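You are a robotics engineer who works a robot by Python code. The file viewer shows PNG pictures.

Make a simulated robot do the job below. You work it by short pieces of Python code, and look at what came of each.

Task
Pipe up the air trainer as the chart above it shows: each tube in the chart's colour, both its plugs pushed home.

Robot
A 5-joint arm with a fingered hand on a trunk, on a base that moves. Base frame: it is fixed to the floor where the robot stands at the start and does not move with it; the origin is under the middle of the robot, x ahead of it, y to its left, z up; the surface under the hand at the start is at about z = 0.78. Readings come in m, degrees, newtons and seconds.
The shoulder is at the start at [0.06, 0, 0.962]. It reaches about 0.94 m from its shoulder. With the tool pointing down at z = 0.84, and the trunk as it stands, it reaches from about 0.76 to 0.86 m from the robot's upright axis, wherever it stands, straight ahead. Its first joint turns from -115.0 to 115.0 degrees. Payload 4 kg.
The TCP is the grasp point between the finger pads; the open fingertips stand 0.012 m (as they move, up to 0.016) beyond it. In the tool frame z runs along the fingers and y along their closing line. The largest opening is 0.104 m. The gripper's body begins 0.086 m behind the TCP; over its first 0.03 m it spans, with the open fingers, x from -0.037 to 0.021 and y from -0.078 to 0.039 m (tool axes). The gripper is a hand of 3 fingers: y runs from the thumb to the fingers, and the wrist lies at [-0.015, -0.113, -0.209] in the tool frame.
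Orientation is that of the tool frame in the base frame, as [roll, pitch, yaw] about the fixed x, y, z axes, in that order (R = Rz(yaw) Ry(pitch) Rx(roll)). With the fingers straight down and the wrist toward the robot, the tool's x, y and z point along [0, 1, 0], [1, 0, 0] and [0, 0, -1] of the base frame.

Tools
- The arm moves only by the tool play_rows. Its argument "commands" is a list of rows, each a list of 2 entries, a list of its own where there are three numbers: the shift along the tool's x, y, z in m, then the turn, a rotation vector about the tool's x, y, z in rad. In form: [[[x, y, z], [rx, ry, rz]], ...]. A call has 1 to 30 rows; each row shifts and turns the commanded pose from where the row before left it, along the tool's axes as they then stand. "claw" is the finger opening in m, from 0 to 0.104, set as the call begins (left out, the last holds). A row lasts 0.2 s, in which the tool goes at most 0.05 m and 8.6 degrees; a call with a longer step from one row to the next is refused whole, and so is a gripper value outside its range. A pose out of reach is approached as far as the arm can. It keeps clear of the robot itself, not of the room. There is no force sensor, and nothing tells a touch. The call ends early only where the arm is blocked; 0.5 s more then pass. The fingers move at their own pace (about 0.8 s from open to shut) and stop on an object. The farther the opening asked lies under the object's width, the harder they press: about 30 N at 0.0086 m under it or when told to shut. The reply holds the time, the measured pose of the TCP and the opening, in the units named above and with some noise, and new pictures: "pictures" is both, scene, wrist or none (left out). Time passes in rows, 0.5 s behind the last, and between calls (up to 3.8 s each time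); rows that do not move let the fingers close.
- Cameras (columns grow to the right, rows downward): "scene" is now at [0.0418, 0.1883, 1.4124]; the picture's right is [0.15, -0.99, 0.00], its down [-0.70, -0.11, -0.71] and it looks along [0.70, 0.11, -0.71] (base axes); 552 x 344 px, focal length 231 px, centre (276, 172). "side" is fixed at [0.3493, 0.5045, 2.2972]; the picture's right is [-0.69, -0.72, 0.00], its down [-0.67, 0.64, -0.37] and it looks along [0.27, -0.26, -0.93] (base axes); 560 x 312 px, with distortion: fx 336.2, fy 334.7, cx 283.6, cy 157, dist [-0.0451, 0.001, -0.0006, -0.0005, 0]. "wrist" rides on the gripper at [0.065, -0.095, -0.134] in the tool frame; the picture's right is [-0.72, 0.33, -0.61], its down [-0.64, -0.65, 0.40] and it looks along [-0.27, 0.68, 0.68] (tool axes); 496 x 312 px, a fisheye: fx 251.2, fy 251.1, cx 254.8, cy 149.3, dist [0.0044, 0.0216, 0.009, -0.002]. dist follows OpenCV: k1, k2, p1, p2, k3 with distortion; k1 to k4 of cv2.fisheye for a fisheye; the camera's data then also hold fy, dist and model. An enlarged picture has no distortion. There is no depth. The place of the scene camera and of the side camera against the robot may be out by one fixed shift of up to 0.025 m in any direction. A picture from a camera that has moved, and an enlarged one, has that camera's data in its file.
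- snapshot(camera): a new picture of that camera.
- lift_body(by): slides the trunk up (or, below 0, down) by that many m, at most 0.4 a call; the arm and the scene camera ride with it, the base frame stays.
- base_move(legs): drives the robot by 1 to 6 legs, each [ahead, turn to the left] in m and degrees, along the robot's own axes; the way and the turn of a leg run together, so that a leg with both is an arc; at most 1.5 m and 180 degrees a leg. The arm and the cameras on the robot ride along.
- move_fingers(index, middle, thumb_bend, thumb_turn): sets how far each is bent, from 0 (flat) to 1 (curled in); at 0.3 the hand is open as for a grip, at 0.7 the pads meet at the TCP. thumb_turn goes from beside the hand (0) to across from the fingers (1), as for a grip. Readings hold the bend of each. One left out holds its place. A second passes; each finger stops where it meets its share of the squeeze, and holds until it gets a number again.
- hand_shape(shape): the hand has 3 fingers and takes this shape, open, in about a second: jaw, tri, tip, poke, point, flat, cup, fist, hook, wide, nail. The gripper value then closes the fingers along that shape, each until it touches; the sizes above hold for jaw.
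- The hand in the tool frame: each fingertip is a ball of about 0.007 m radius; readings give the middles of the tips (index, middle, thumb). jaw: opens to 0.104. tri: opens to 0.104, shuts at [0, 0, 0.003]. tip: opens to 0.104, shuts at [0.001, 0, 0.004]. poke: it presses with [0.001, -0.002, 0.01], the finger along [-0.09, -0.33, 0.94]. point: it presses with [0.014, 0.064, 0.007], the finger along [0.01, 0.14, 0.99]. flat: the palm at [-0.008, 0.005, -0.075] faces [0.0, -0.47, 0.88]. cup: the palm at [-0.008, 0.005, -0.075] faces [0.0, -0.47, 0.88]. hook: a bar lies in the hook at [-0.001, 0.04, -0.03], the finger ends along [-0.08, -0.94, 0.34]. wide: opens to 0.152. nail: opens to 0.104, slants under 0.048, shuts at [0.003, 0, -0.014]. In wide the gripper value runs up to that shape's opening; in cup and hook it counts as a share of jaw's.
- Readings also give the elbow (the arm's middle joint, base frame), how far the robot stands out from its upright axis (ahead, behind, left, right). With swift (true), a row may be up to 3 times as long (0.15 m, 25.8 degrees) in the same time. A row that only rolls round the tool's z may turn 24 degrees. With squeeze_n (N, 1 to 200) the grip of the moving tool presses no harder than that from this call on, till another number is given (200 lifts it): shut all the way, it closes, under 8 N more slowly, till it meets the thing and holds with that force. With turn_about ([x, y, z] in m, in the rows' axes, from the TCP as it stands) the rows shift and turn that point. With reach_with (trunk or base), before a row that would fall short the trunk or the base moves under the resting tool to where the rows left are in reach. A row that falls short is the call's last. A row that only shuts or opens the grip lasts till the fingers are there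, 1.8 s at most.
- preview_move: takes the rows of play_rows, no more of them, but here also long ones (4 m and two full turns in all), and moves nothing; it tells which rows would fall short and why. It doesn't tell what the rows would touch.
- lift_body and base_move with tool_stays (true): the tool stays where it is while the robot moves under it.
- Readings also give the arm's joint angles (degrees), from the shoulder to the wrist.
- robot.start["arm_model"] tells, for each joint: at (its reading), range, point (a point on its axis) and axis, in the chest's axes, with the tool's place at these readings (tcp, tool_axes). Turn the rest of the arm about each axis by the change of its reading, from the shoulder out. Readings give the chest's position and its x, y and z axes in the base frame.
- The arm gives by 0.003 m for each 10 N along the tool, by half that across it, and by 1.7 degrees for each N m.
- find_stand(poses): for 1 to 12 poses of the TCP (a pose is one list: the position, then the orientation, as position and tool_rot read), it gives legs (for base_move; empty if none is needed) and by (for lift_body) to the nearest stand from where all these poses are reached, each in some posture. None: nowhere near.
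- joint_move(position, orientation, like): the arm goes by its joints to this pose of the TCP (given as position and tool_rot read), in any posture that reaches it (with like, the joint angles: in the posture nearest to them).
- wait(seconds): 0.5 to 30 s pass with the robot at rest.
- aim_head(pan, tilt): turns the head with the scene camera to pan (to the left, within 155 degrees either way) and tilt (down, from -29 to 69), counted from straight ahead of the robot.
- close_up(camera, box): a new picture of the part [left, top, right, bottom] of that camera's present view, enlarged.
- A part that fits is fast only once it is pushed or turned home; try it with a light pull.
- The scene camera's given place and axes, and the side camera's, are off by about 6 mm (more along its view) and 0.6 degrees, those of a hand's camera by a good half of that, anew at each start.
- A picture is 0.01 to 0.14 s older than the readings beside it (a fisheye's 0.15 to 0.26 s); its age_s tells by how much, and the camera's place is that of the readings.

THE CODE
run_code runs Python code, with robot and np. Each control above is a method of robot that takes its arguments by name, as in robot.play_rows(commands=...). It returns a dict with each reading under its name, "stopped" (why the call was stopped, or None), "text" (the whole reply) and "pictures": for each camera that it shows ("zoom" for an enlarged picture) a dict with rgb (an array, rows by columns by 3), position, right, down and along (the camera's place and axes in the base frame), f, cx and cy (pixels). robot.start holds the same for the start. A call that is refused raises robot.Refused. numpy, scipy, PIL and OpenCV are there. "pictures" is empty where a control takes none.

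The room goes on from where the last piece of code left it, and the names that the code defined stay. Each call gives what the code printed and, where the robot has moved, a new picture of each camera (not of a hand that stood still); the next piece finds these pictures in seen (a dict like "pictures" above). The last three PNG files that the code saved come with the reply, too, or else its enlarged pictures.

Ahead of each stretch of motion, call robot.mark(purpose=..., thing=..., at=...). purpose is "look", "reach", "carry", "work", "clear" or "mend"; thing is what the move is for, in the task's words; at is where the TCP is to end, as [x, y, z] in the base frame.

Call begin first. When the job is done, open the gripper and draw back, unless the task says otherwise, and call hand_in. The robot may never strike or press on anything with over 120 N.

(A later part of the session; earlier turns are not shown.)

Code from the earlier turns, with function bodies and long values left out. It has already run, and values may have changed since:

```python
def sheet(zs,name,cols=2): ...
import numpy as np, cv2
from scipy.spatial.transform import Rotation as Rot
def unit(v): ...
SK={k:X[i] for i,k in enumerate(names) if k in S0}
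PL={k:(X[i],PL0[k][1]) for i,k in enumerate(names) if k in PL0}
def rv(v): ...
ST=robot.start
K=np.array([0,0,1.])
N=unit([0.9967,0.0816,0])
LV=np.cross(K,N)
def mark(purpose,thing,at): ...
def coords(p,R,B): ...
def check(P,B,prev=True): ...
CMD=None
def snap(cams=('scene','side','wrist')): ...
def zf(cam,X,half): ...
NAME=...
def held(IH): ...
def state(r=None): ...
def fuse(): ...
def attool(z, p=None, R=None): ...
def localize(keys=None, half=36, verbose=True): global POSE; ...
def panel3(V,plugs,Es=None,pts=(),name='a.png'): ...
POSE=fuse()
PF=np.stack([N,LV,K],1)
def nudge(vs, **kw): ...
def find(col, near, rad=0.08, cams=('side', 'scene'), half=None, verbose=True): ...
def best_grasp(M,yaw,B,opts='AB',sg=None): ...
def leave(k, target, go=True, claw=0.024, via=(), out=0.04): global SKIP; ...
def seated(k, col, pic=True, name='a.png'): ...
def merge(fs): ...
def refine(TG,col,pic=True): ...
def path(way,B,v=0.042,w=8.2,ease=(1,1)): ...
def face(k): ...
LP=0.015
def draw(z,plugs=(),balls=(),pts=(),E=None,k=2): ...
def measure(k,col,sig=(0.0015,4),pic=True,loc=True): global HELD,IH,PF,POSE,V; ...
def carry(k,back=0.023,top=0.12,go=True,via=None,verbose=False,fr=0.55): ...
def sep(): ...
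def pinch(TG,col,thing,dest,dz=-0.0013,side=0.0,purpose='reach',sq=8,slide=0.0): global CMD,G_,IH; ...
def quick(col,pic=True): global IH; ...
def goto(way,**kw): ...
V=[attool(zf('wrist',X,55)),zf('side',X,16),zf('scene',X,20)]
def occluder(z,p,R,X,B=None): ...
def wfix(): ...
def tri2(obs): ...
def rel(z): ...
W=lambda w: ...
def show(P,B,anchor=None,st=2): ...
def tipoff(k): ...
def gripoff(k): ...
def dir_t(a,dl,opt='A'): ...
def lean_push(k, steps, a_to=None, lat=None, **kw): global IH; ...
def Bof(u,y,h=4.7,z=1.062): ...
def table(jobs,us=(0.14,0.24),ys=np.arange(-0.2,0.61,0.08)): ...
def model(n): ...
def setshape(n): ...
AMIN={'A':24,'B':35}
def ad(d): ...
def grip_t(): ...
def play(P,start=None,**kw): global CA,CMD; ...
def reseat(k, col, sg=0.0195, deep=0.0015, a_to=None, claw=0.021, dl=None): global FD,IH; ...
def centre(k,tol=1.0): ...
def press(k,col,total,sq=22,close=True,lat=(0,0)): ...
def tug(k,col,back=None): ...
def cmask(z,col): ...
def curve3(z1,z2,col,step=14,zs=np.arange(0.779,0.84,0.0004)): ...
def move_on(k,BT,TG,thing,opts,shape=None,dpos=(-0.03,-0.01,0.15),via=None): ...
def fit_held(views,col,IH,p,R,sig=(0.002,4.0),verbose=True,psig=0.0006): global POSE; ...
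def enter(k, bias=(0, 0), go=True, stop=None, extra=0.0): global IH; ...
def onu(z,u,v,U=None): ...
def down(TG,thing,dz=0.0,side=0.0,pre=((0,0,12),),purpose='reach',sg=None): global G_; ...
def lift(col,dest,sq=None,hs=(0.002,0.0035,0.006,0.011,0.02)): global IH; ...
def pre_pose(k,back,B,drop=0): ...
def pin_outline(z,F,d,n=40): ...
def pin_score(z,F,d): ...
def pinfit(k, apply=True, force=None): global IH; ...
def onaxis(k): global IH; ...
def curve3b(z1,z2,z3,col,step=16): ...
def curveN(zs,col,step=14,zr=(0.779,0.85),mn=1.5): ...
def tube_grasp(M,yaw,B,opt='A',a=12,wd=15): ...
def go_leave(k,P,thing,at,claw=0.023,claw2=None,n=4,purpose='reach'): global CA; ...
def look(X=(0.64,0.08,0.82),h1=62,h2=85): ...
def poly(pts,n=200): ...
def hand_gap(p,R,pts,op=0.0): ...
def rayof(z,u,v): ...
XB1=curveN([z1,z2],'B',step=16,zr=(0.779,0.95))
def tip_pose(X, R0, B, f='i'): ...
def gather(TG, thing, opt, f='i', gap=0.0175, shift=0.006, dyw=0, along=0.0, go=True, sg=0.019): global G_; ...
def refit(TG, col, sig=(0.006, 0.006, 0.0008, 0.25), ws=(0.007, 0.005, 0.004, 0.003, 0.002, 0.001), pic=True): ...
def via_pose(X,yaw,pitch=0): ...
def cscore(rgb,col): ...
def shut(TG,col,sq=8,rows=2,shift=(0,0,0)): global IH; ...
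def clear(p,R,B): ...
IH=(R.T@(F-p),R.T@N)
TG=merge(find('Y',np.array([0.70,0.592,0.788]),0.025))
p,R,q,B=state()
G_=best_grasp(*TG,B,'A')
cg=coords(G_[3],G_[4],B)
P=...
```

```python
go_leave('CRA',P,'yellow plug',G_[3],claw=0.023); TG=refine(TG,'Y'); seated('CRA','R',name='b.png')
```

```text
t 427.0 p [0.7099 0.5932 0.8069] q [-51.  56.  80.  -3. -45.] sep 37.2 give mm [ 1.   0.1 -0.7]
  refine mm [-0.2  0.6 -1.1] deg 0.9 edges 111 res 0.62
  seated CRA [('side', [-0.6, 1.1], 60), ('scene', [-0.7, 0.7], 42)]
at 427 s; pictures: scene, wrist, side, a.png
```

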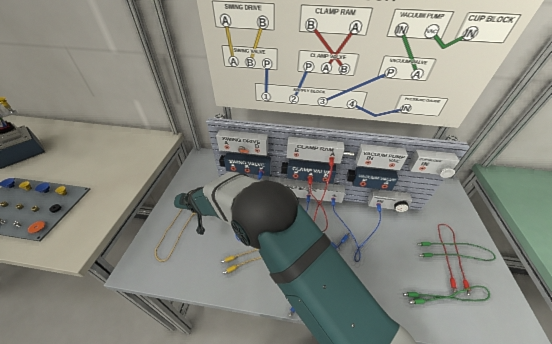

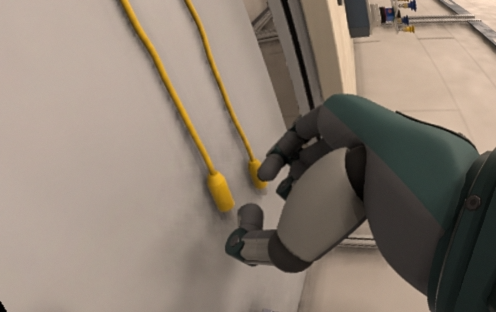

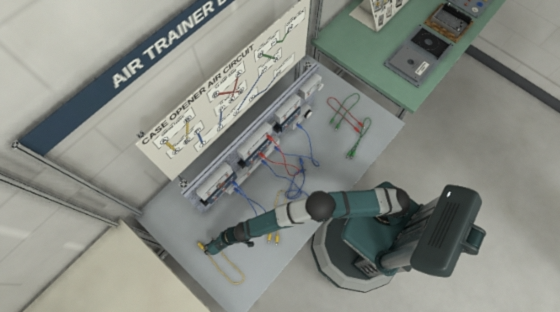

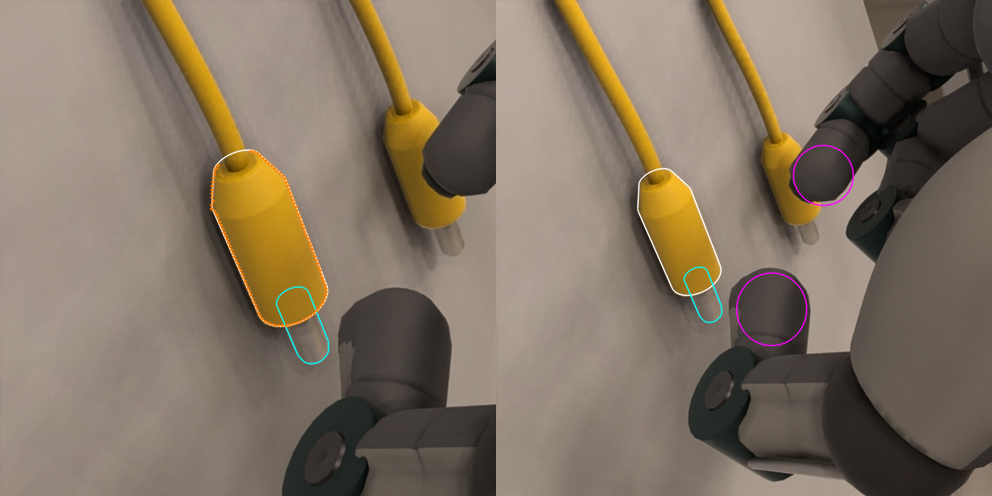

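```python
if down(TG,'yellow plug',dz=-0.0005,side=0.0015,sg=0.019):
    TG=refit(TG,'Y',sig=(0.0015,0.0015,0.0008,0.03),ws=(0.003,0.002,0.001),pic=False)
    shut(TG,'Y',sq=12)
    if sep()>17: lift('Y','SVB',sq=16)
```

```text
rows 4 min table 0.001 panel 0.098 far 0.000 qmin [-51.  57.  78.  -6. -45.] qmax [-51.  60.  80.  -4. -45.]
every row is in reach
  t 428.2 p [0.7075 0.5933 0.7774] q [-51.  60.  79.  -6. -46.] sep 37.2 give mm [-0.6 -1.8  1.3]
  refit mm [0.4 0.2 0. ] yaw -7.4 edges 82 res 0.46 tips in plug frame [[-5.9, 17.8, 2.2], [-0.5, -19.1, 2.0]]
  t 429.1 p [0.7073 0.5939 0.7777] q [-51.  60.  79.  -7. -46.] sep 27.5 give mm [-0.8 -1.2  1.6]
  sep 27.5 [[0.0029, 0.0113, -0.0142], [0.0021, -0.0162, -0.0153]]
  fit: moved mm [-0.3 -0.8  1.2] turned 4.2 pose [-0.1 -2.  -0.1] edges [('wrist', 62, 14, 0.34), ('side', 31, 7, 0.64), ('scene', 0, 0, 0)] tip sd [0.3 0.3 1.2]
  a 32.4 delta -4.0 sg 20.8 off [ 1.5 -0.8  2.2]
  t 430.9 p [0.7082 0.5936 0.7966] q [-51.  57.  80.  -5. -46.] sep 22.4 give mm [ 0.2 -1.6  0.5]
  fit: moved mm [ 1.2  0.1 -0.9] turned 4.8 pose [ 0.5 -0.4  0.1] edges [('wrist', 56, 18, 0.3), ('side', 29, 3, 0.48), ('scene', 0, 0, 0)] tip sd [0.4 0.3 1.2]
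  a 27.7 delta -4.8 sg 19.3 off [0.6 0.1 1.1]
at 431 s; pictures: scene, wrist, side, a.png, b.png
```

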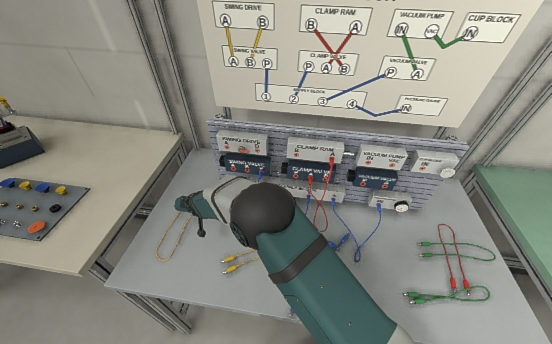

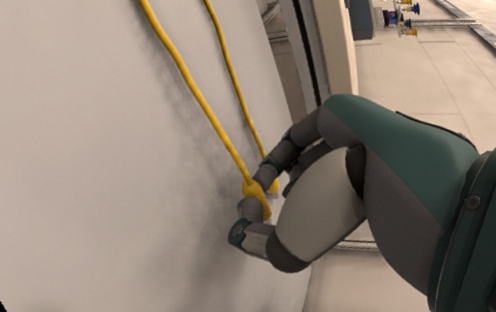

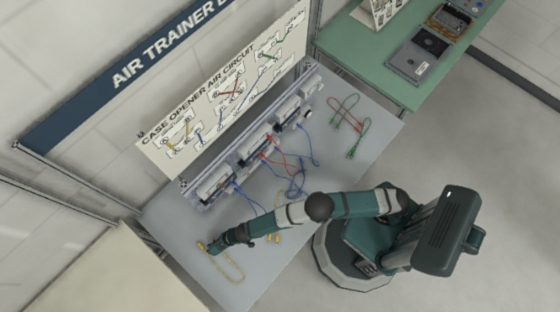

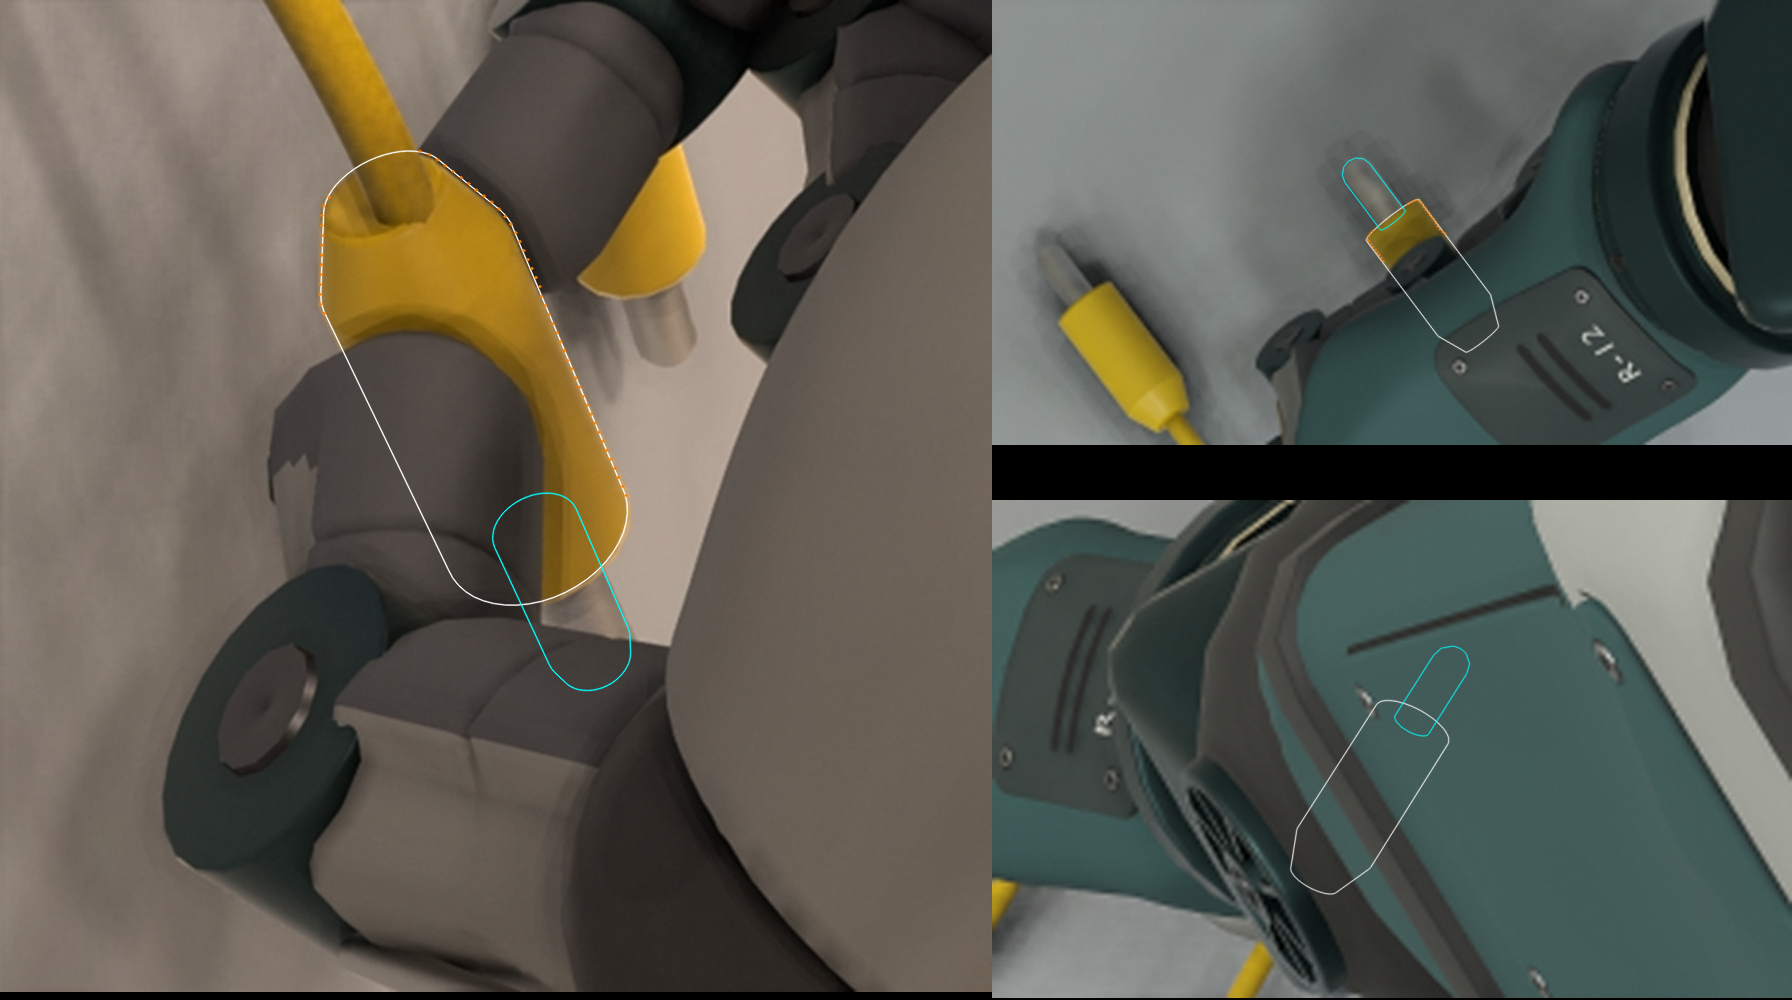

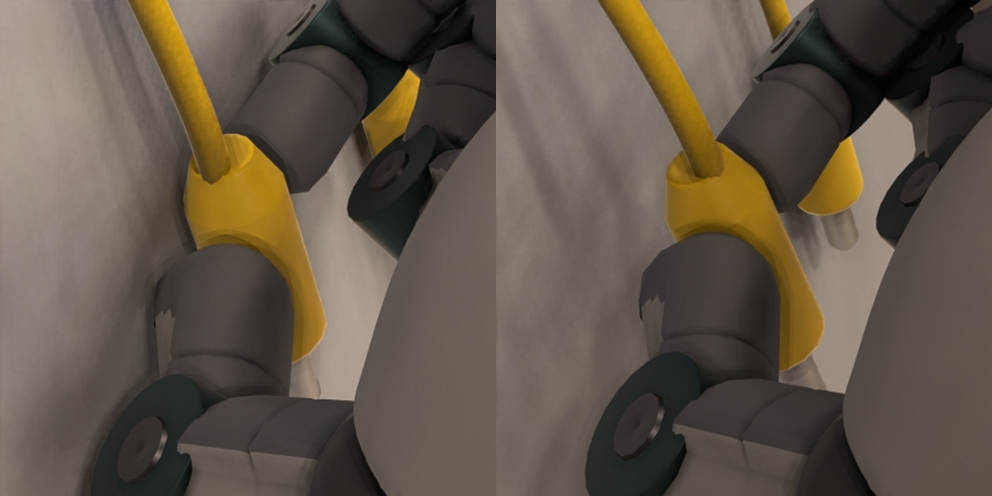

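```python
p,R,q,B=state(); c0=coords(*CMD,B); c3=pre_pose('SVB',0.026,B,drop=2); c2=pre_pose('SVB',0.055,B,drop=2)+np.r_[LV*0.012+K*0.004,0,0]
way=[c0,c0+[0,-0.006,0.035,0.02,-0.02],via_pose([0.715,0.52,0.905],-8,8),c2,c3]
P=path(way,B,v=0.034); show(P,B,st=2); print([round(hand_gap(*x,XB1[6:28])[0],3) for x in P])
if check(P,B):
    mark('carry','yellow plug to socket '+NAME['SVB'],SK['SVB']-N*.018); play(P,start=CMD); wfix()
    measure('SVB','Y',sig=(0.0015,7)); sheet([draw(zf('side',np.array([0.68,0.5,0.86]),60),k=1),draw(zf('scene',np.array([0.68,0.5,0.86]),70),k=1)],'b.png',2)
```

```text
[0.708 0.594 0.81 ] [-51.  56.  79.  -3. -46.] [0.035 0.099] head -4 pitch 4 
[0.713 0.57  0.862] [-50.  47.  87.  -4. -47.] [0.086 0.094] head -5 pitch 6 
[0.726 0.522 0.898] [-47.  39.  98. -11. -47.] [0.12  0.076] head -8 pitch 8 
[0.733 0.476 0.916] [-44.  35.  96.   7. -54.] [0.137 0.069] head -4 pitch 6 
[0.738 0.444 0.925] [-42.  36.  88.  27. -63.] [0.139 0.053] head 2 pitch 1 
[0.766 0.416 0.926] [-39.  39.  81.  37. -69.] [0.136 0.023] head 4 pitch -2 
[0.777 0.413 0.924] [-38.  40.  80.  38. -70.] [0.134 0.02 ] head 4 pitch -2 
[np.float64(0.091), np.float64(0.097), np.float64(0.097), np.float64(0.093), np.float64(0.093), np.float64(0.078), np.float64(0.063), np.float64(0.052), np.float64(0.044), np.float64(0.037), np.float64(0.029), np.float64(0.027)]
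rows 12 min table 0.035 panel 0.020 far 0.000 qmin [-51.  35.  79. -11. -70.] qmax [-38.  56.  99.  38. -46.]
every row is in reach
  t 433.7 p [0.7765 0.4104 0.9263] q [-38.  40.  80.  38. -70.] sep 22.1 give mm [-0.8 -2.8  2.3]
  localize [('S2', 0.7)] shift mm [-0.3 -0.8 -0. ] deg [-0.02  0.01 -0.02] res [-0.1  0. ]
  fit: moved mm [-0.4  0.1 -0.3] turned 7.8 pose [0.1 0.1 0.1] edges [('wrist', 59, 15, 0.94), ('side', 0, 0, 0), ('scene', 44, 17, 0.49)] tip sd [0.6 0.4 0.7]
  a 23.2 delta 1.5 sg 19.4 off [ 0.6 -0.1  1.4]
  tip off [-12.    0.8   2.3] face off [-26.9  -1.    2.5] dir deg [ 6.8 -0.6]
at 434 s; pictures: scene, wrist, side, a.png, b.png
```

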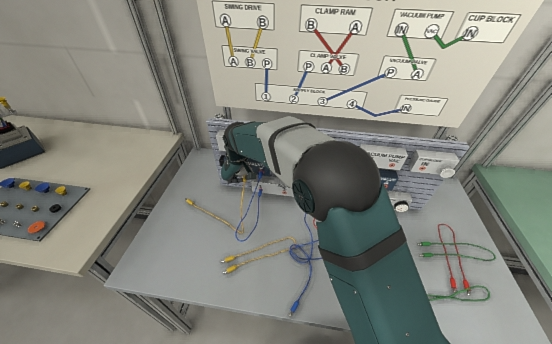

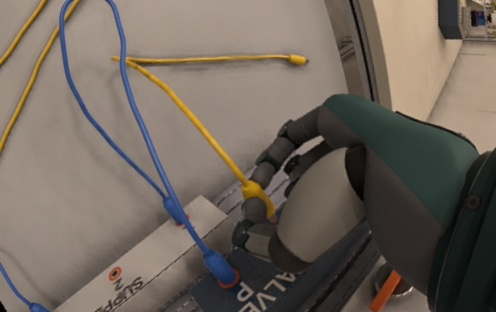

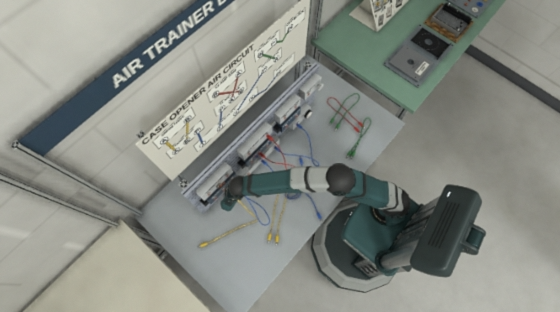

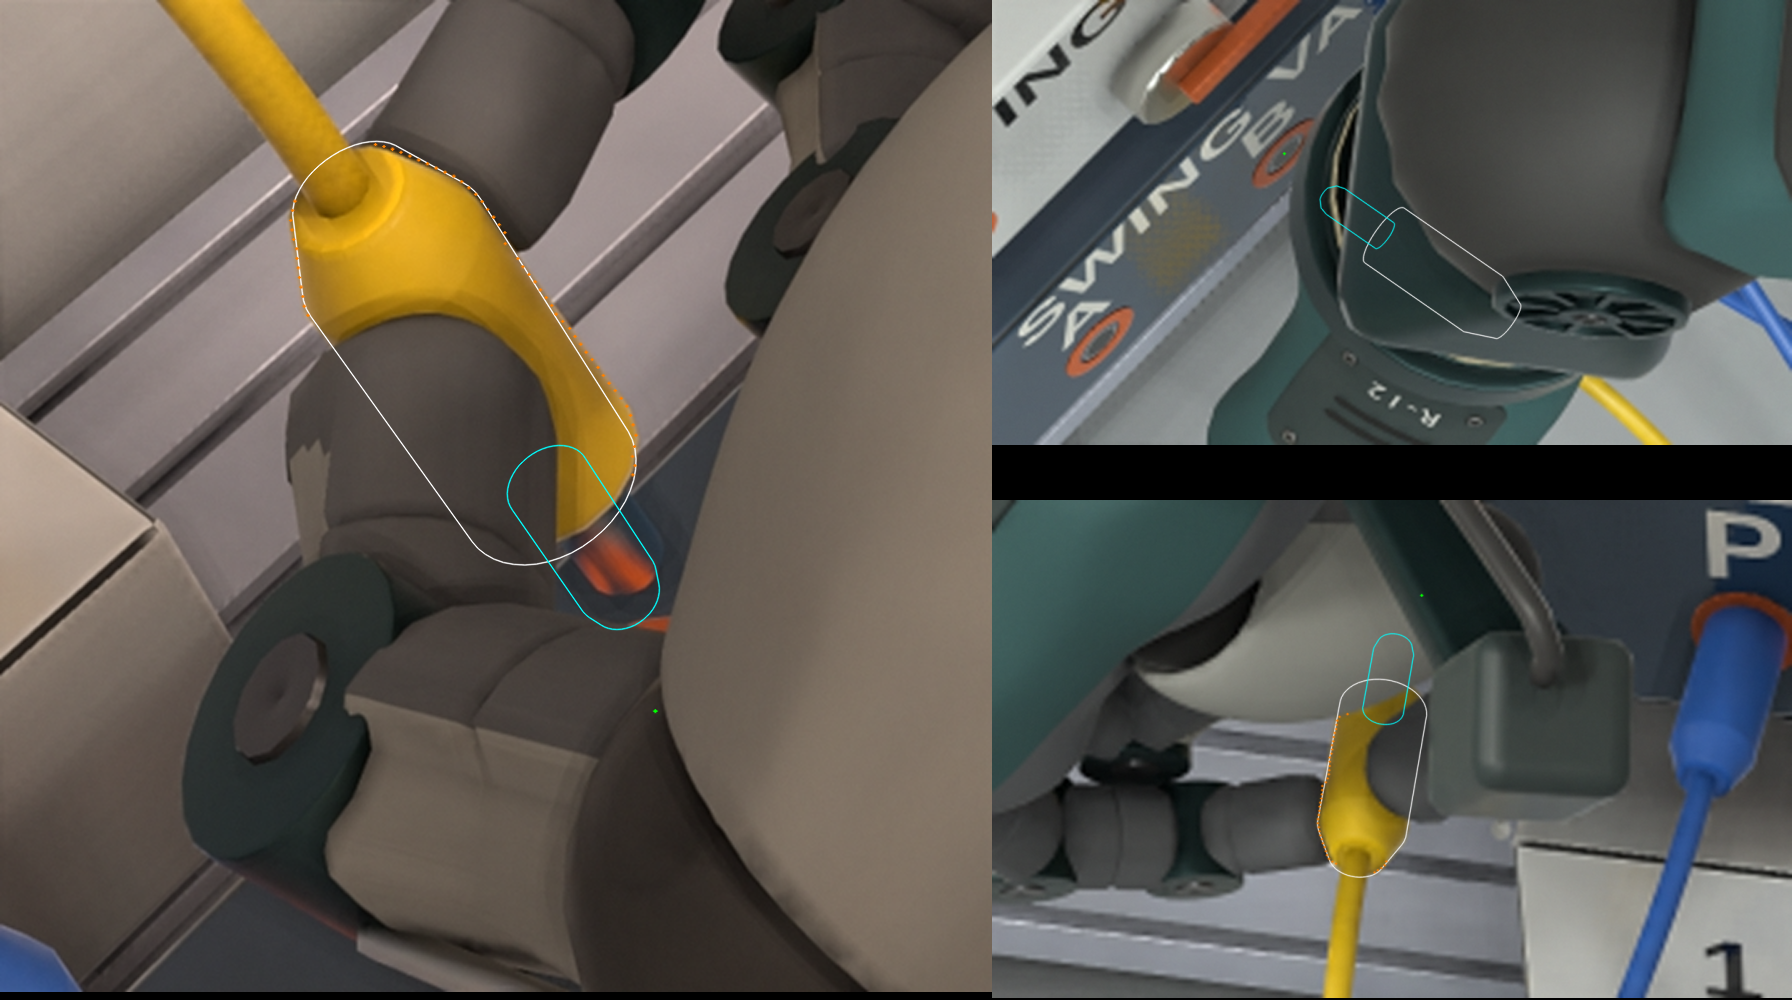

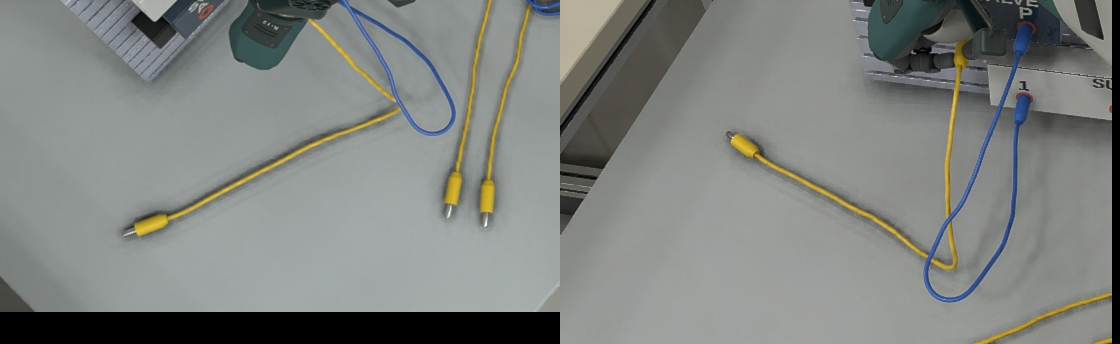

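```python
p,R,q,B=state(); z=V[0]
TP=np.array([(330,345),(370,322),(410,315),(460,320),(500,340),(545,400),(557,470),(557,605),(665,640),(690,520),(745,370),(830,200),(990,20),(990,990),(200,990),(180,780),(290,560),(285,420)])/2
THR=np.array([R.T@rayof(z,u,v) for u,v in TP]); AXT=unit(R.T@z['along']); E1T=R.T@z['right']; E2T=R.T@z['down']
gno=lambda D_:np.stack([D_@E1T/(D_@AXT),D_@E2T/(D_@AXT)],-1)
THP=(gno(THR)*1000).astype(np.float32); TH0=np.array(ST['fingertips'][2])
_occ=occluder
def occluder(z,p,R,X,B=None):
    o=_occ(z,p,R,X)
    tp=np.array(ST['fingertips'])
    if z['cam']!='wrist' or ST['shape']!='nail' or abs(tp[2][1]+0.0125)>0.002: return o
    def ok(qq):
        d=((qq[:,0]-z['cx'])/z['f'])[:,None]*z['right']+((qq[:,1]-z['cy'])/z['f'])[:,None]*z['down']+z['along']
        g=gno(d@R)*1000; return np.array([cv2.pointPolygonTest(THP,(float(a),float(b)),True)<-6.5 for a,b in g])
    return ok
measure('SVB','Y',sig=(0.0015,7))
```

```text
localize [('S2', 0.7)] shift mm [-0.3 -0.8 -0. ] deg [-0.02  0.01 -0.02] res [-0.1  0. ]
  fit: moved mm [0.1 0.1 0.1] turned 0.9 pose [0.2 0.1 0.2] edges [('wrist', 71, 4, 1.17), ('side', 0, 0, 0), ('scene', 44, 18, 0.46)] tip sd [0.6 0.3 0.6]
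  a 23.9 delta 2.1 sg 19.4 off [ 0.7 -0.   1.5]
  tip off [-12.    0.9   1.8] face off [-26.9  -0.9   2.1] dir deg [ 7.  -1.5]
at 434 s; pictures: a.png
```

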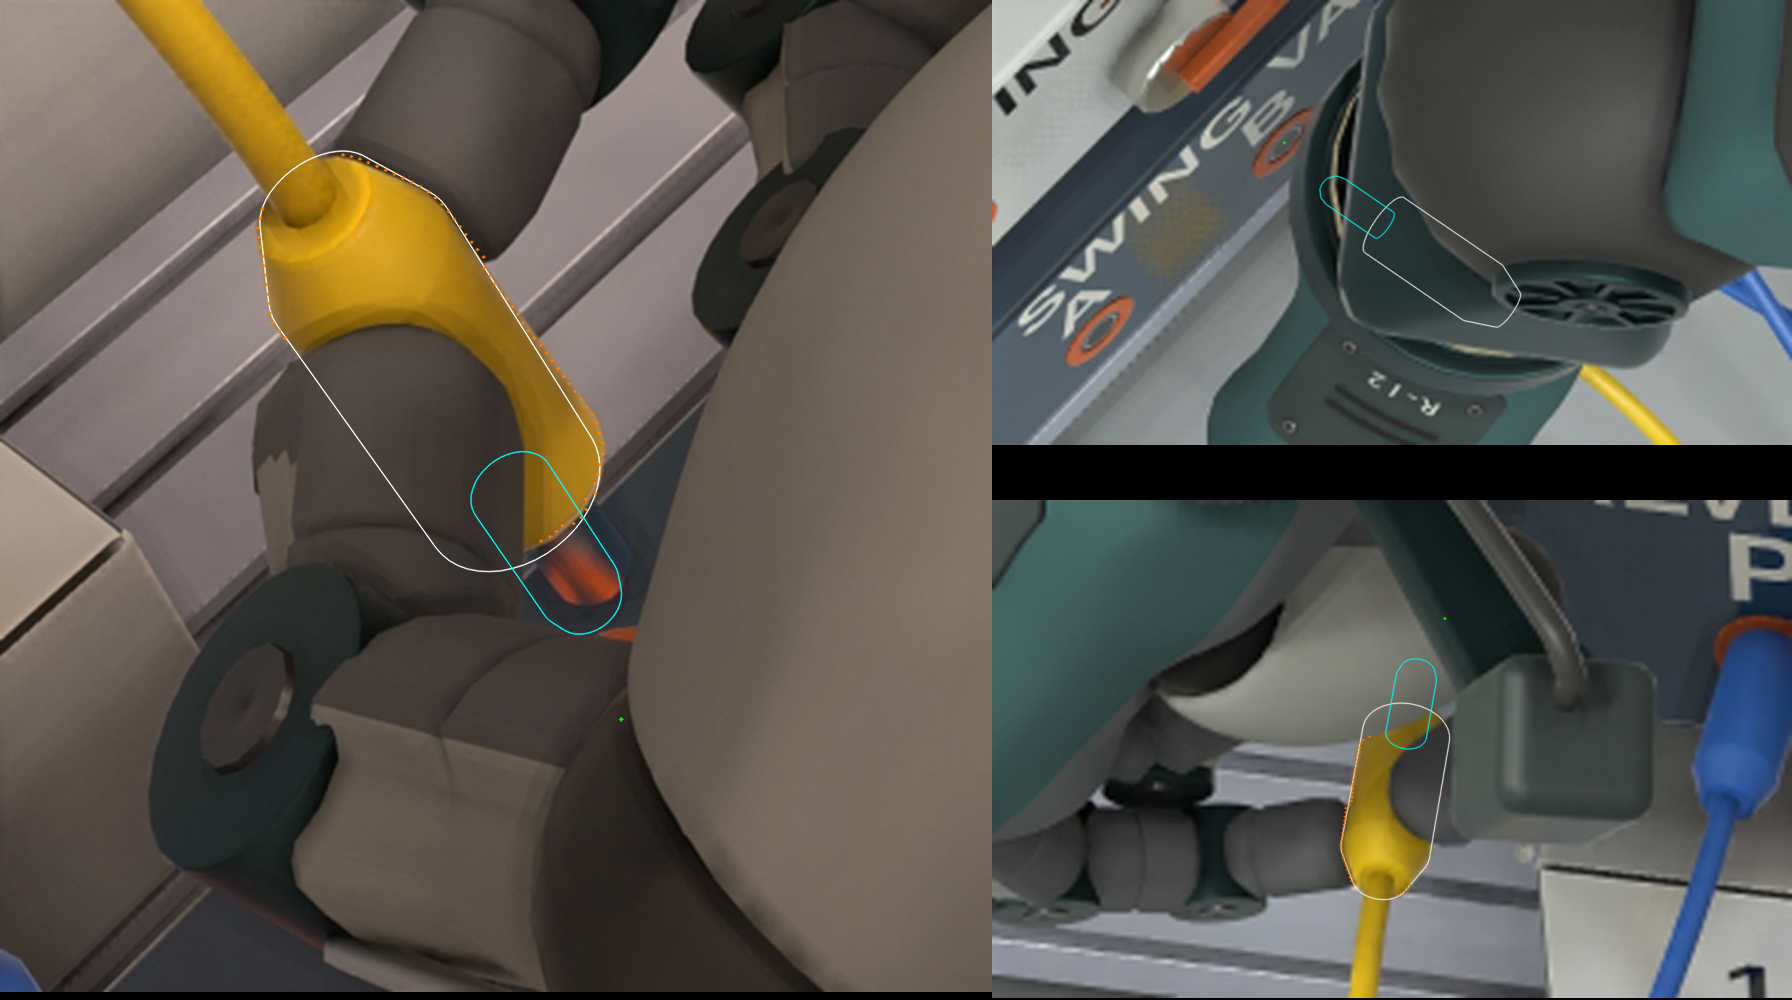

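```python
p,R,q,B=state(); P0=POSE; g,sg=grip_t(); res=[]
for a,dl in((24,2),(28,6),(32,10),(22,8)):
    for vs in([V[0]],[V[0],V[2]]):
        POSE=P0; n=dir_t(a,dl,'A'); Vs=[dict(z) for z in vs]; ih,Es=fit_held(Vs,'Y',(g+n*sg,n),p,R,sig=(0.002,15),psig=0.0004); F,d=held(ih); res.append((ih,Es,Vs)); print('     tip',((F+d*LP-SK['SVB'])@PF*1000).round(1))
POSE=P0
ih,Es,Vs=res[2]; panel3([Vs[0],V[1],V[2]],[held(ih)],[Es[0],[],[]])
```

```text
fit: moved mm [ 0.1  0.2 -0.1] turned 4.1 pose [0. 0. 0.] edges [('wrist', 71, 5, 0.33)] tip sd [0.7 0.5 0.6]
  a 24.7 delta 6.0 sg 19.2 off [0.7 0.1 1.5]
     tip [-12.5   2.9   0.3]
  fit: moved mm [0.  0.1 0. ] turned 0.2 pose [ 0.1 -0.   0.1] edges [('wrist', 72, 4, 1.07), ('scene', 42, 18, 0.56)] tip sd [0.6 0.3 0.6]
  a 23.9 delta 2.2 sg 19.4 off [0.7 0.  1.5]
     tip [-11.9   1.    1.7]
  fit: moved mm [ 0.1  0.1 -0.2] turned 3.3 pose [0. 0. 0.] edges [('wrist', 71, 5, 0.32)] tip sd [0.7 0.5 0.6]
  a 24.7 delta 6.1 sg 19.2 off [0.7 0.1 1.4]
     tip [-12.5   2.9   0.3]
  fit: moved mm [-0. -0. -0.] turned 5.6 pose [ 0.1 -0.   0.1] edges [('wrist', 71, 4, 1.04), ('scene', 42, 18, 0.55)] tip sd [0.6 0.3 0.6]
  a 23.9 delta 2.2 sg 19.4 off [0.7 0.  1.5]
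     tip [-11.9   1.    1.7]
  fit: moved mm [ 0.   0.  -0.2] turned 8.3 pose [0. 0. 0.] edges [('wrist', 71, 5, 0.33)] tip sd [0.7 0.5 0.6]
  a 24.7 delta 6.0 sg 19.2 off [0.7 0.1 1.5]
     tip [-12.5   2.9   0.3]
  fit: moved mm [-0.1 -0.1 -0.1] turned 11.3 pose [ 0.1 -0.   0.1] edges [('wrist', 72, 4, 1.08), ('scene', 42, 18, 0.57)] tip sd [0.6 0.3 0.6]
  a 24.0 delta 2.3 sg 19.4 off [0.7 0.  1.6]
     tip [-11.9   1.    1.7]
  fit: moved mm [ 0.1  0.1 -0. ] turned 3.3 pose [0. 0. 0.] edges [('wrist', 71, 5, 0.33)] tip sd [0.7 0.5 0.6]
  a 24.7 delta 6.0 sg 19.2 off [0.7 0.1 1.5]
     tip [-12.5   2.9   0.3]
  fit: moved mm [ 0.  -0.1  0.1] turned 6.1 pose [ 0.1 -0.   0.1] edges [('wrist', 72, 4, 1.07), ('scene', 42, 18, 0.58)] tip sd [0.6 0.3 0.6]
  a 23.9 delta 2.2 sg 19.4 off [0.7 0.  1.5]
     tip [-11.9   1.    1.7]
at 434 s; pictures: a.png
```

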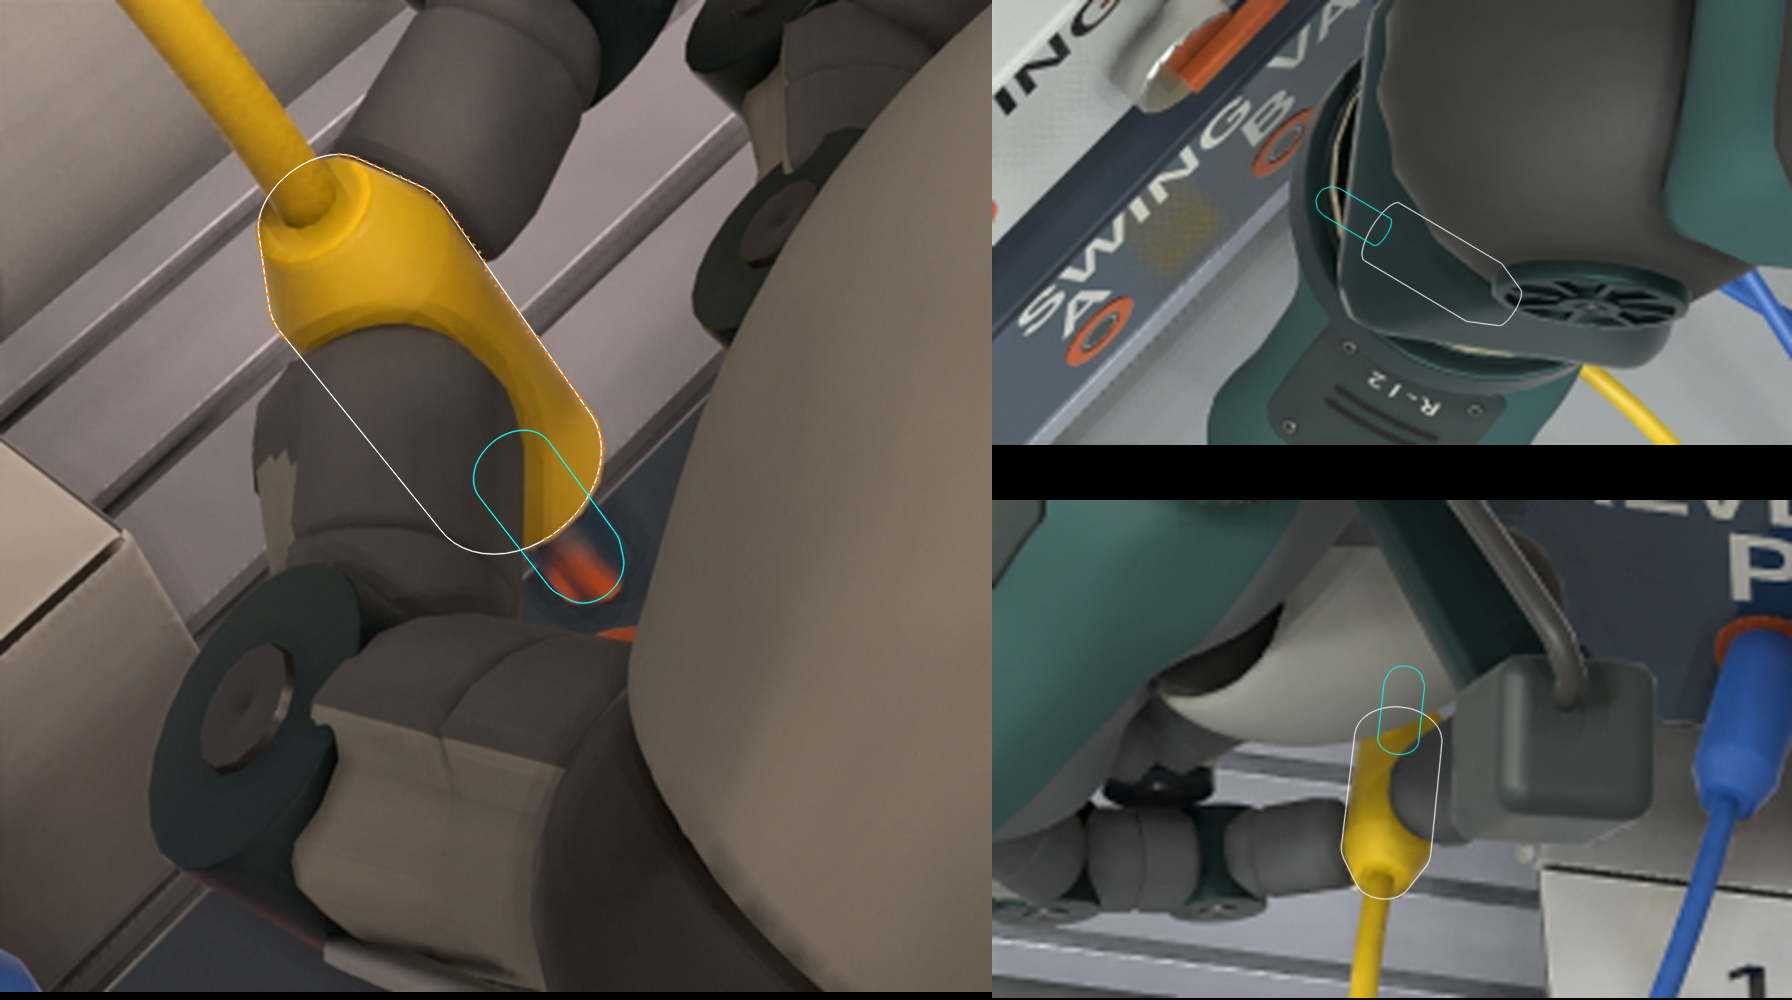

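```python
IH=res[2][0]; enter('SVB',stop=-0.002,bias=(0.5,0))
def measure2(k,col,sig=(0.001,3),pic=True):
    # as measure, but the hand camera alone gives the plug's pose in the hand
    global IH,V,POSE
    snap(); POSE=fuse(); localize(); p,R,q,B=state(); F,d=held(IH)
    V=[attool(zf('wrist',F-d*.002,45)),zf('side',F,14),zf('scene',F-d*.005,16)]
    IH,Es=fit_held(V[:1],col,IH,p,R,sig=sig,psig=0.0004); F,d=held(IH)
    print('  tip off',tipoff(k).round(1),'face off',face(k).round(1),'dir deg',np.degrees(d@PF)[1:].round(1))
    if pic: panel3(V,[(F,d)],Es+[[],[]],[SK[k]])
measure2('SVB','Y')
```

```text
rows 2 min table 0.139 panel 0.014 far 0.000 qmin [-37.  37.  85.  26. -59.] qmax [-37.  38.  86.  27. -59.]
every row is in reach
Traceback (most recent call last):
  File "code231", line 1, in <module>
    IH=res[2][0]; enter('SVB',stop=-0.002,bias=(0.5,0))
                  ~~~~~^^^^^^^^^^^^^^^^^^^^^^^^^^^^^^^^
  File "code123", line 14, in enter
    mark('work','plug into socket '+NAME[k],hold_pose(SK[k],N,B,(g+n*sg,n))[0]); play(P)
                                                                                 ~~~~^^^
  File "code109", line 5, in play
    r=upd(robot.play_rows(commands=rows[i:i+30],**kw),show=False)
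          ~~~~~~~~~~~~~~~^^^^^^^^^^^^^^^^^^^^^^^^^^^^
Refused: row 1 steps farther than a row can; nothing moved
at 434 s; pictures: scene, wrist, side
```

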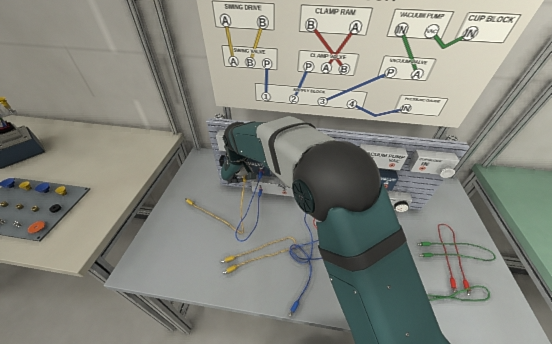

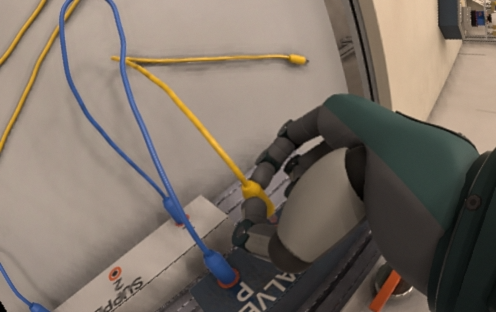

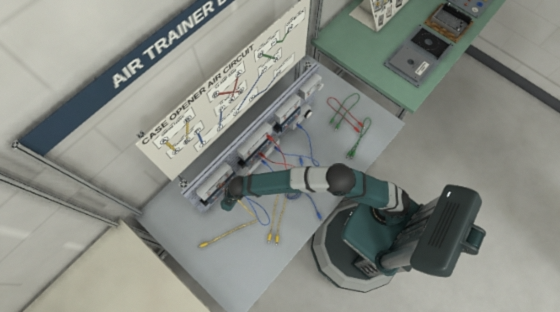

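```python
print(AMIN, ad(IH[1]), grip_t(), tipoff('SVB'), np.degrees(held(IH)[1]@PF))
```

```text
{'A': 24, 'B': 35} (np.float64(24.700957119045878), np.float64(6.055465627691986), 'A') (array([ 0.0037, -0.0031, -0.0127]), np.float64(0.019214549928153902)) [-12.5165   2.9174   0.2786] [56.2464 10.1781 -3.9439]
at 434 s; pictures: none, as the robot has not moved
```

```python
from scipy.spatial.transform import Slerp
def subdiv(P,start=None):
    p,R=start or state()[:2]; out=[]
    for p2,R2 in P:
        rvv=Rot.from_matrix(R.T@R2).as_rotvec(); n=int(max(1,np.ceil(np.degrees(np.linalg.norm(rvv))/8.45),np.ceil(np.linalg.norm(p2-p)/0.0492)))
        if n>1:
            n=max(n,int(np.ceil(np.degrees(np.linalg.norm(rvv))/6)))
            for i in range(1,n): out.append((p+(p2-p)*i/n,R@rv(rvv*i/n)))
        out.append((p2,R2)); p,R=p2,R2
    return out
_play=play
def play(P,start=None,**kw): return _play(subdiv(P,start),start,**kw)
def measure2(k,col,sig=(0.0015,4),pic=True):
    global IH,V,PF,POSE,HELD
    snap(); POSE=fuse(); localize()
    p,R,q,B=state(); F,d=held(IH); PF=np.stack([N,LV,K],1)
    V=[attool(zf('wrist',F-d*.002,45)),zf('side',F,14),zf('scene',F-d*.005,16)]
    ih,Es=fit_held(V[:1],col,IH,p,R,sig=sig,psig=0.0004); HELD=len(Es[0])>15
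    if HELD: IH=ih
    else: print('  PLUG NOT SEEN IN THE HAND')
    F,d=held(IH)
    print('  tip off',(((F+d*LP-SK[k])@PF)*1000).round(1),'face off',(((F-SK[k])@PF)*1000).round(1),'dir deg',np.degrees(d@PF)[1:].round(1))
    if pic: panel3(V,[(F,d)],Es+[np.zeros((0,2))]*2,[SK[k]])
enter('SVB',stop=-0.002,bias=(0.3,0))
measure2('SVB','Y')
```

```text
rows 2 min table 0.139 panel 0.014 far 0.000 qmin [-37.  37.  85.  26. -59.] qmax [-37.  38.  86.  27. -59.]
every row is in reach
  t 434.8 p [0.7854 0.4159 0.9234] q [-37.  38.  85.  27. -59.] sep 22.1 give mm [-0.4  2.1 -0.9]
  localize [('S2', 0.7)] shift mm [-0.5 -1.1 -0.1] deg [-0.01  0.01 -0.03] res [-0.1  0. ]
  fit: moved mm [ 0.2 -0.3  0.2] turned 4.4 pose [0. 0. 0.] edges [('wrist', 70, 4, 0.39)] tip sd [0.7 0.5 0.5]
  a 23.4 delta 1.8 sg 19.1 off [ 0.7 -0.1  1.7]
  tip off [-3.7 -1.1  0.5] face off [-18.6  -0.2  -0.2] dir deg [-3.7  2.7]
at 435 s; pictures: scene, wrist, side, a.png
```

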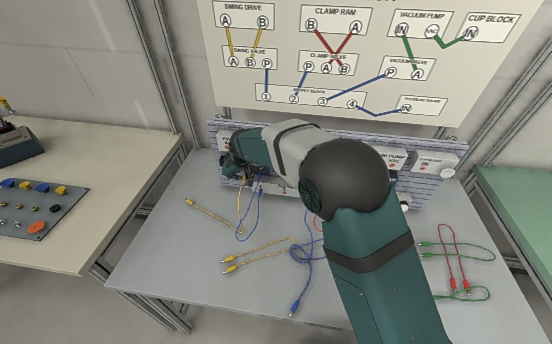

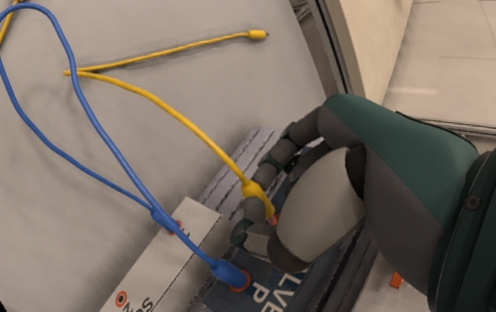

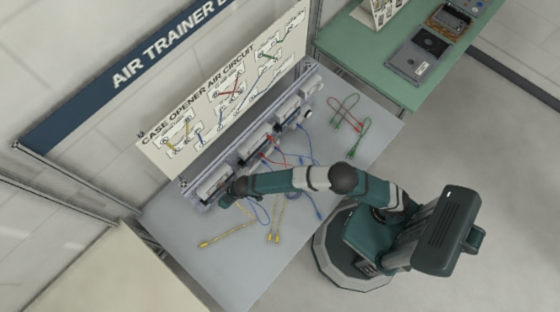

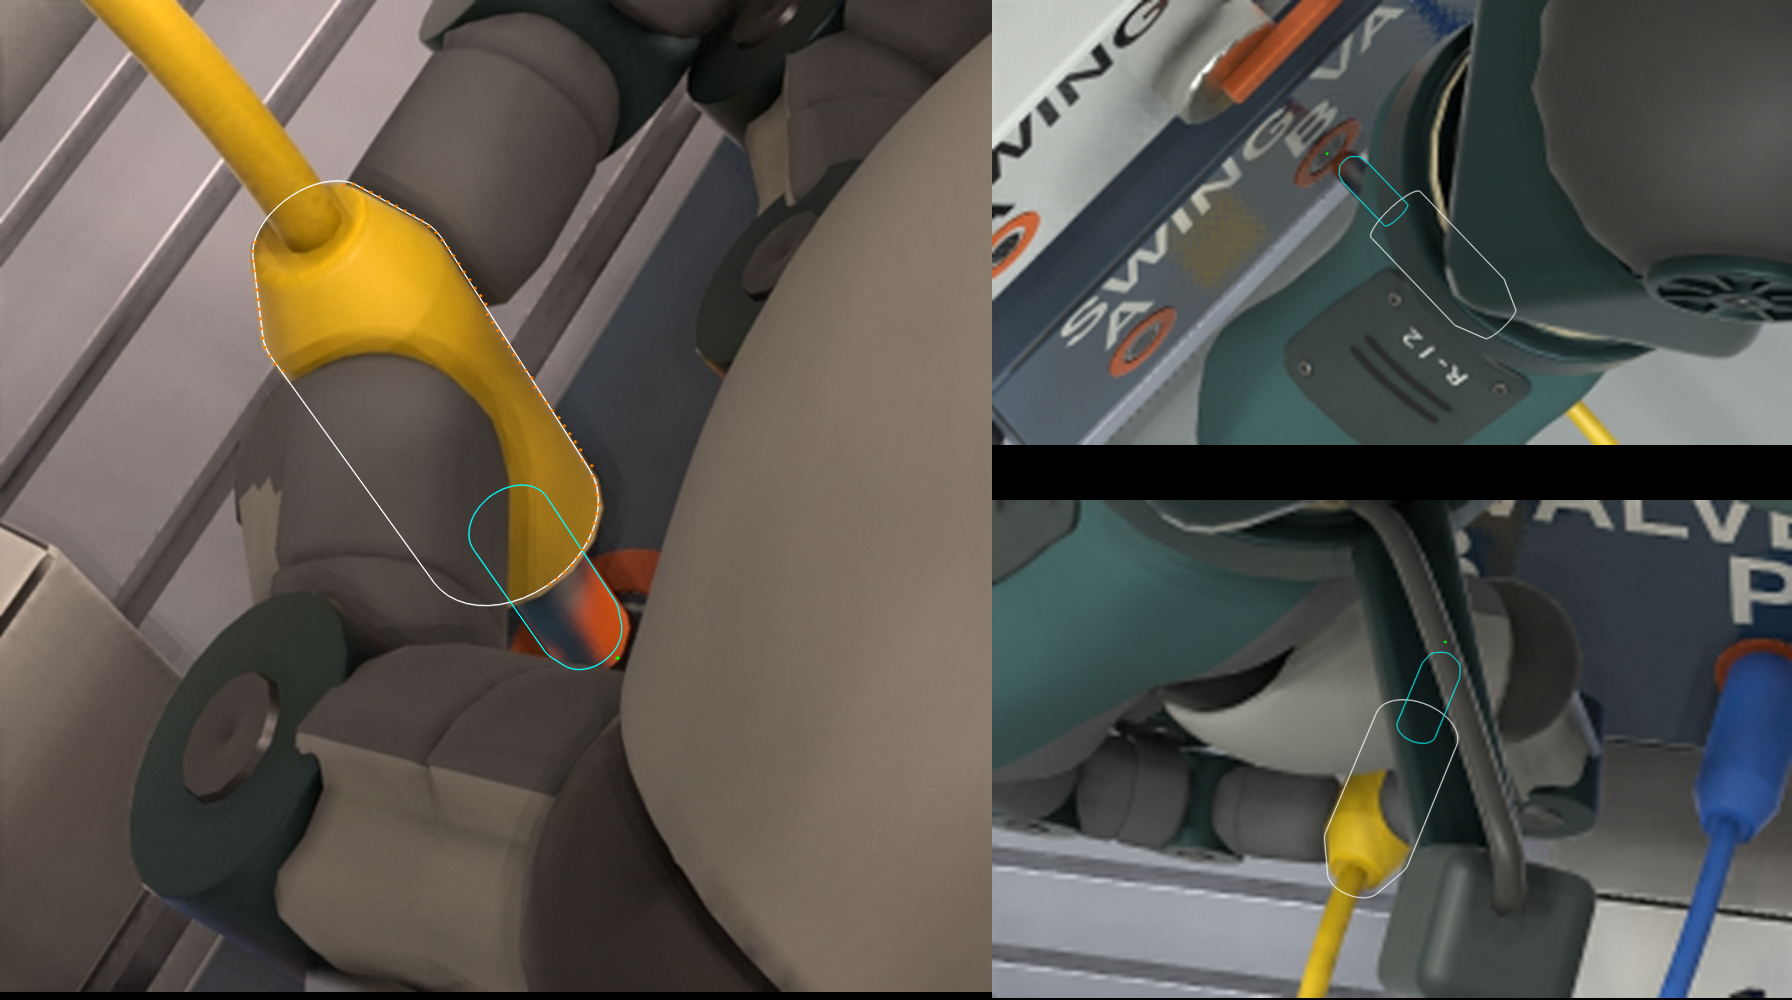

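```python
pinfit('SVB',apply=False)
F,d=held(IH)
z=zf('side',F+d*0.012,8); sheet([draw(z,plugs=[(F,d)],pts=[SK['SVB']],k=1),draw(z,k=1)],'b.png',2)
```

```text
pin: along ray -0.6 across 0.3 scores [0.68 0.36 0.2 ] scene profile [16, 18, 25, 26, 22, 20, 16, 12, 15, 16, 22, 23, 22]
at 435 s; pictures: a.png, b.png
```

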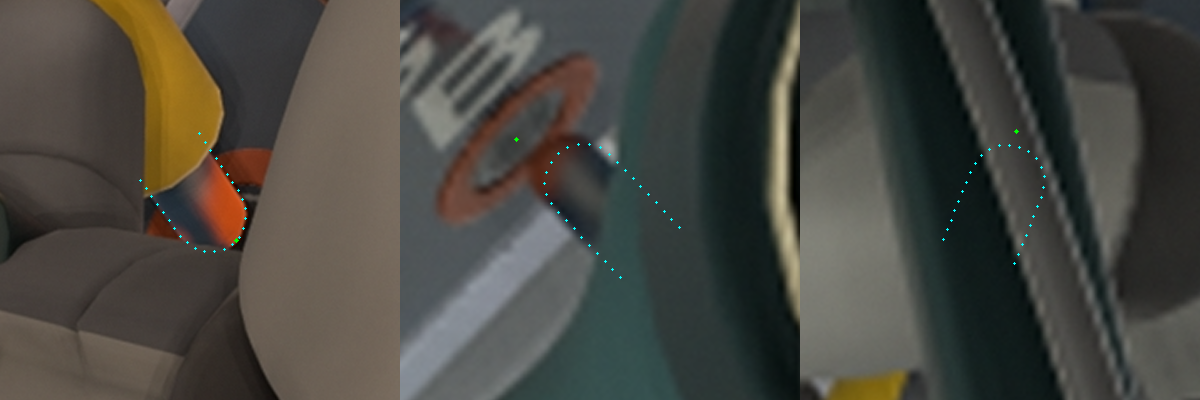

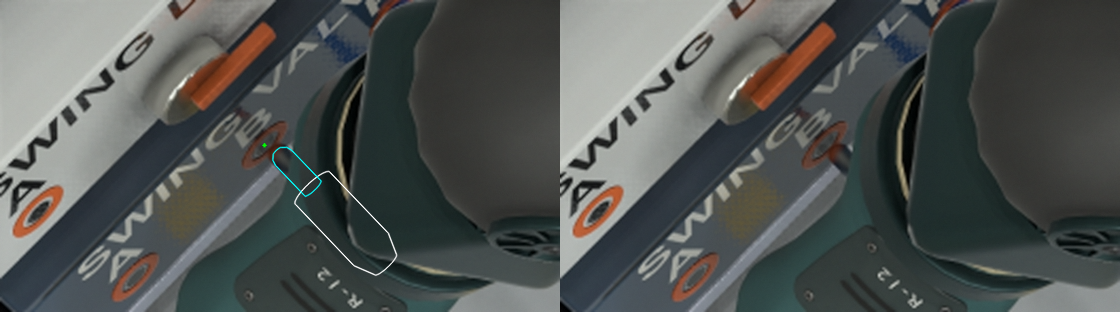

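```python
enter('SVB')
wfix(); measure2('SVB','Y')
```

```text
rows 3 min table 0.136 panel 0.009 far 0.000 qmin [-37.  40.  79.  34. -64.] qmax [-37.  41.  80.  34. -63.]
every row is in reach
  t 435.9 p [0.7927 0.4149 0.9231] q [-37.  41.  79.  35. -64.] sep 21.6 give mm [-0.7  0.8 -1.1]
  localize [('S2', 0.7)] shift mm [-0.1 -0.9  0.2] deg [-0.03  0.   -0.01] res [-0.1  0.1]
  fit: moved mm [0.2 0.1 0.2] turned 2.4 pose [0. 0. 0.] edges [('wrist', 72, 5, 0.37)] tip sd [0.6 0.5 0.6]
  a 22.2 delta 0.3 sg 19.4 off [ 0.6 -0.2  1.6]
  tip off [ 4.2 -0.4  0.1] face off [-10.7  -0.3  -0.5] dir deg [-0.6  2.2]
at 436 s; pictures: scene, wrist, side, a.png
```

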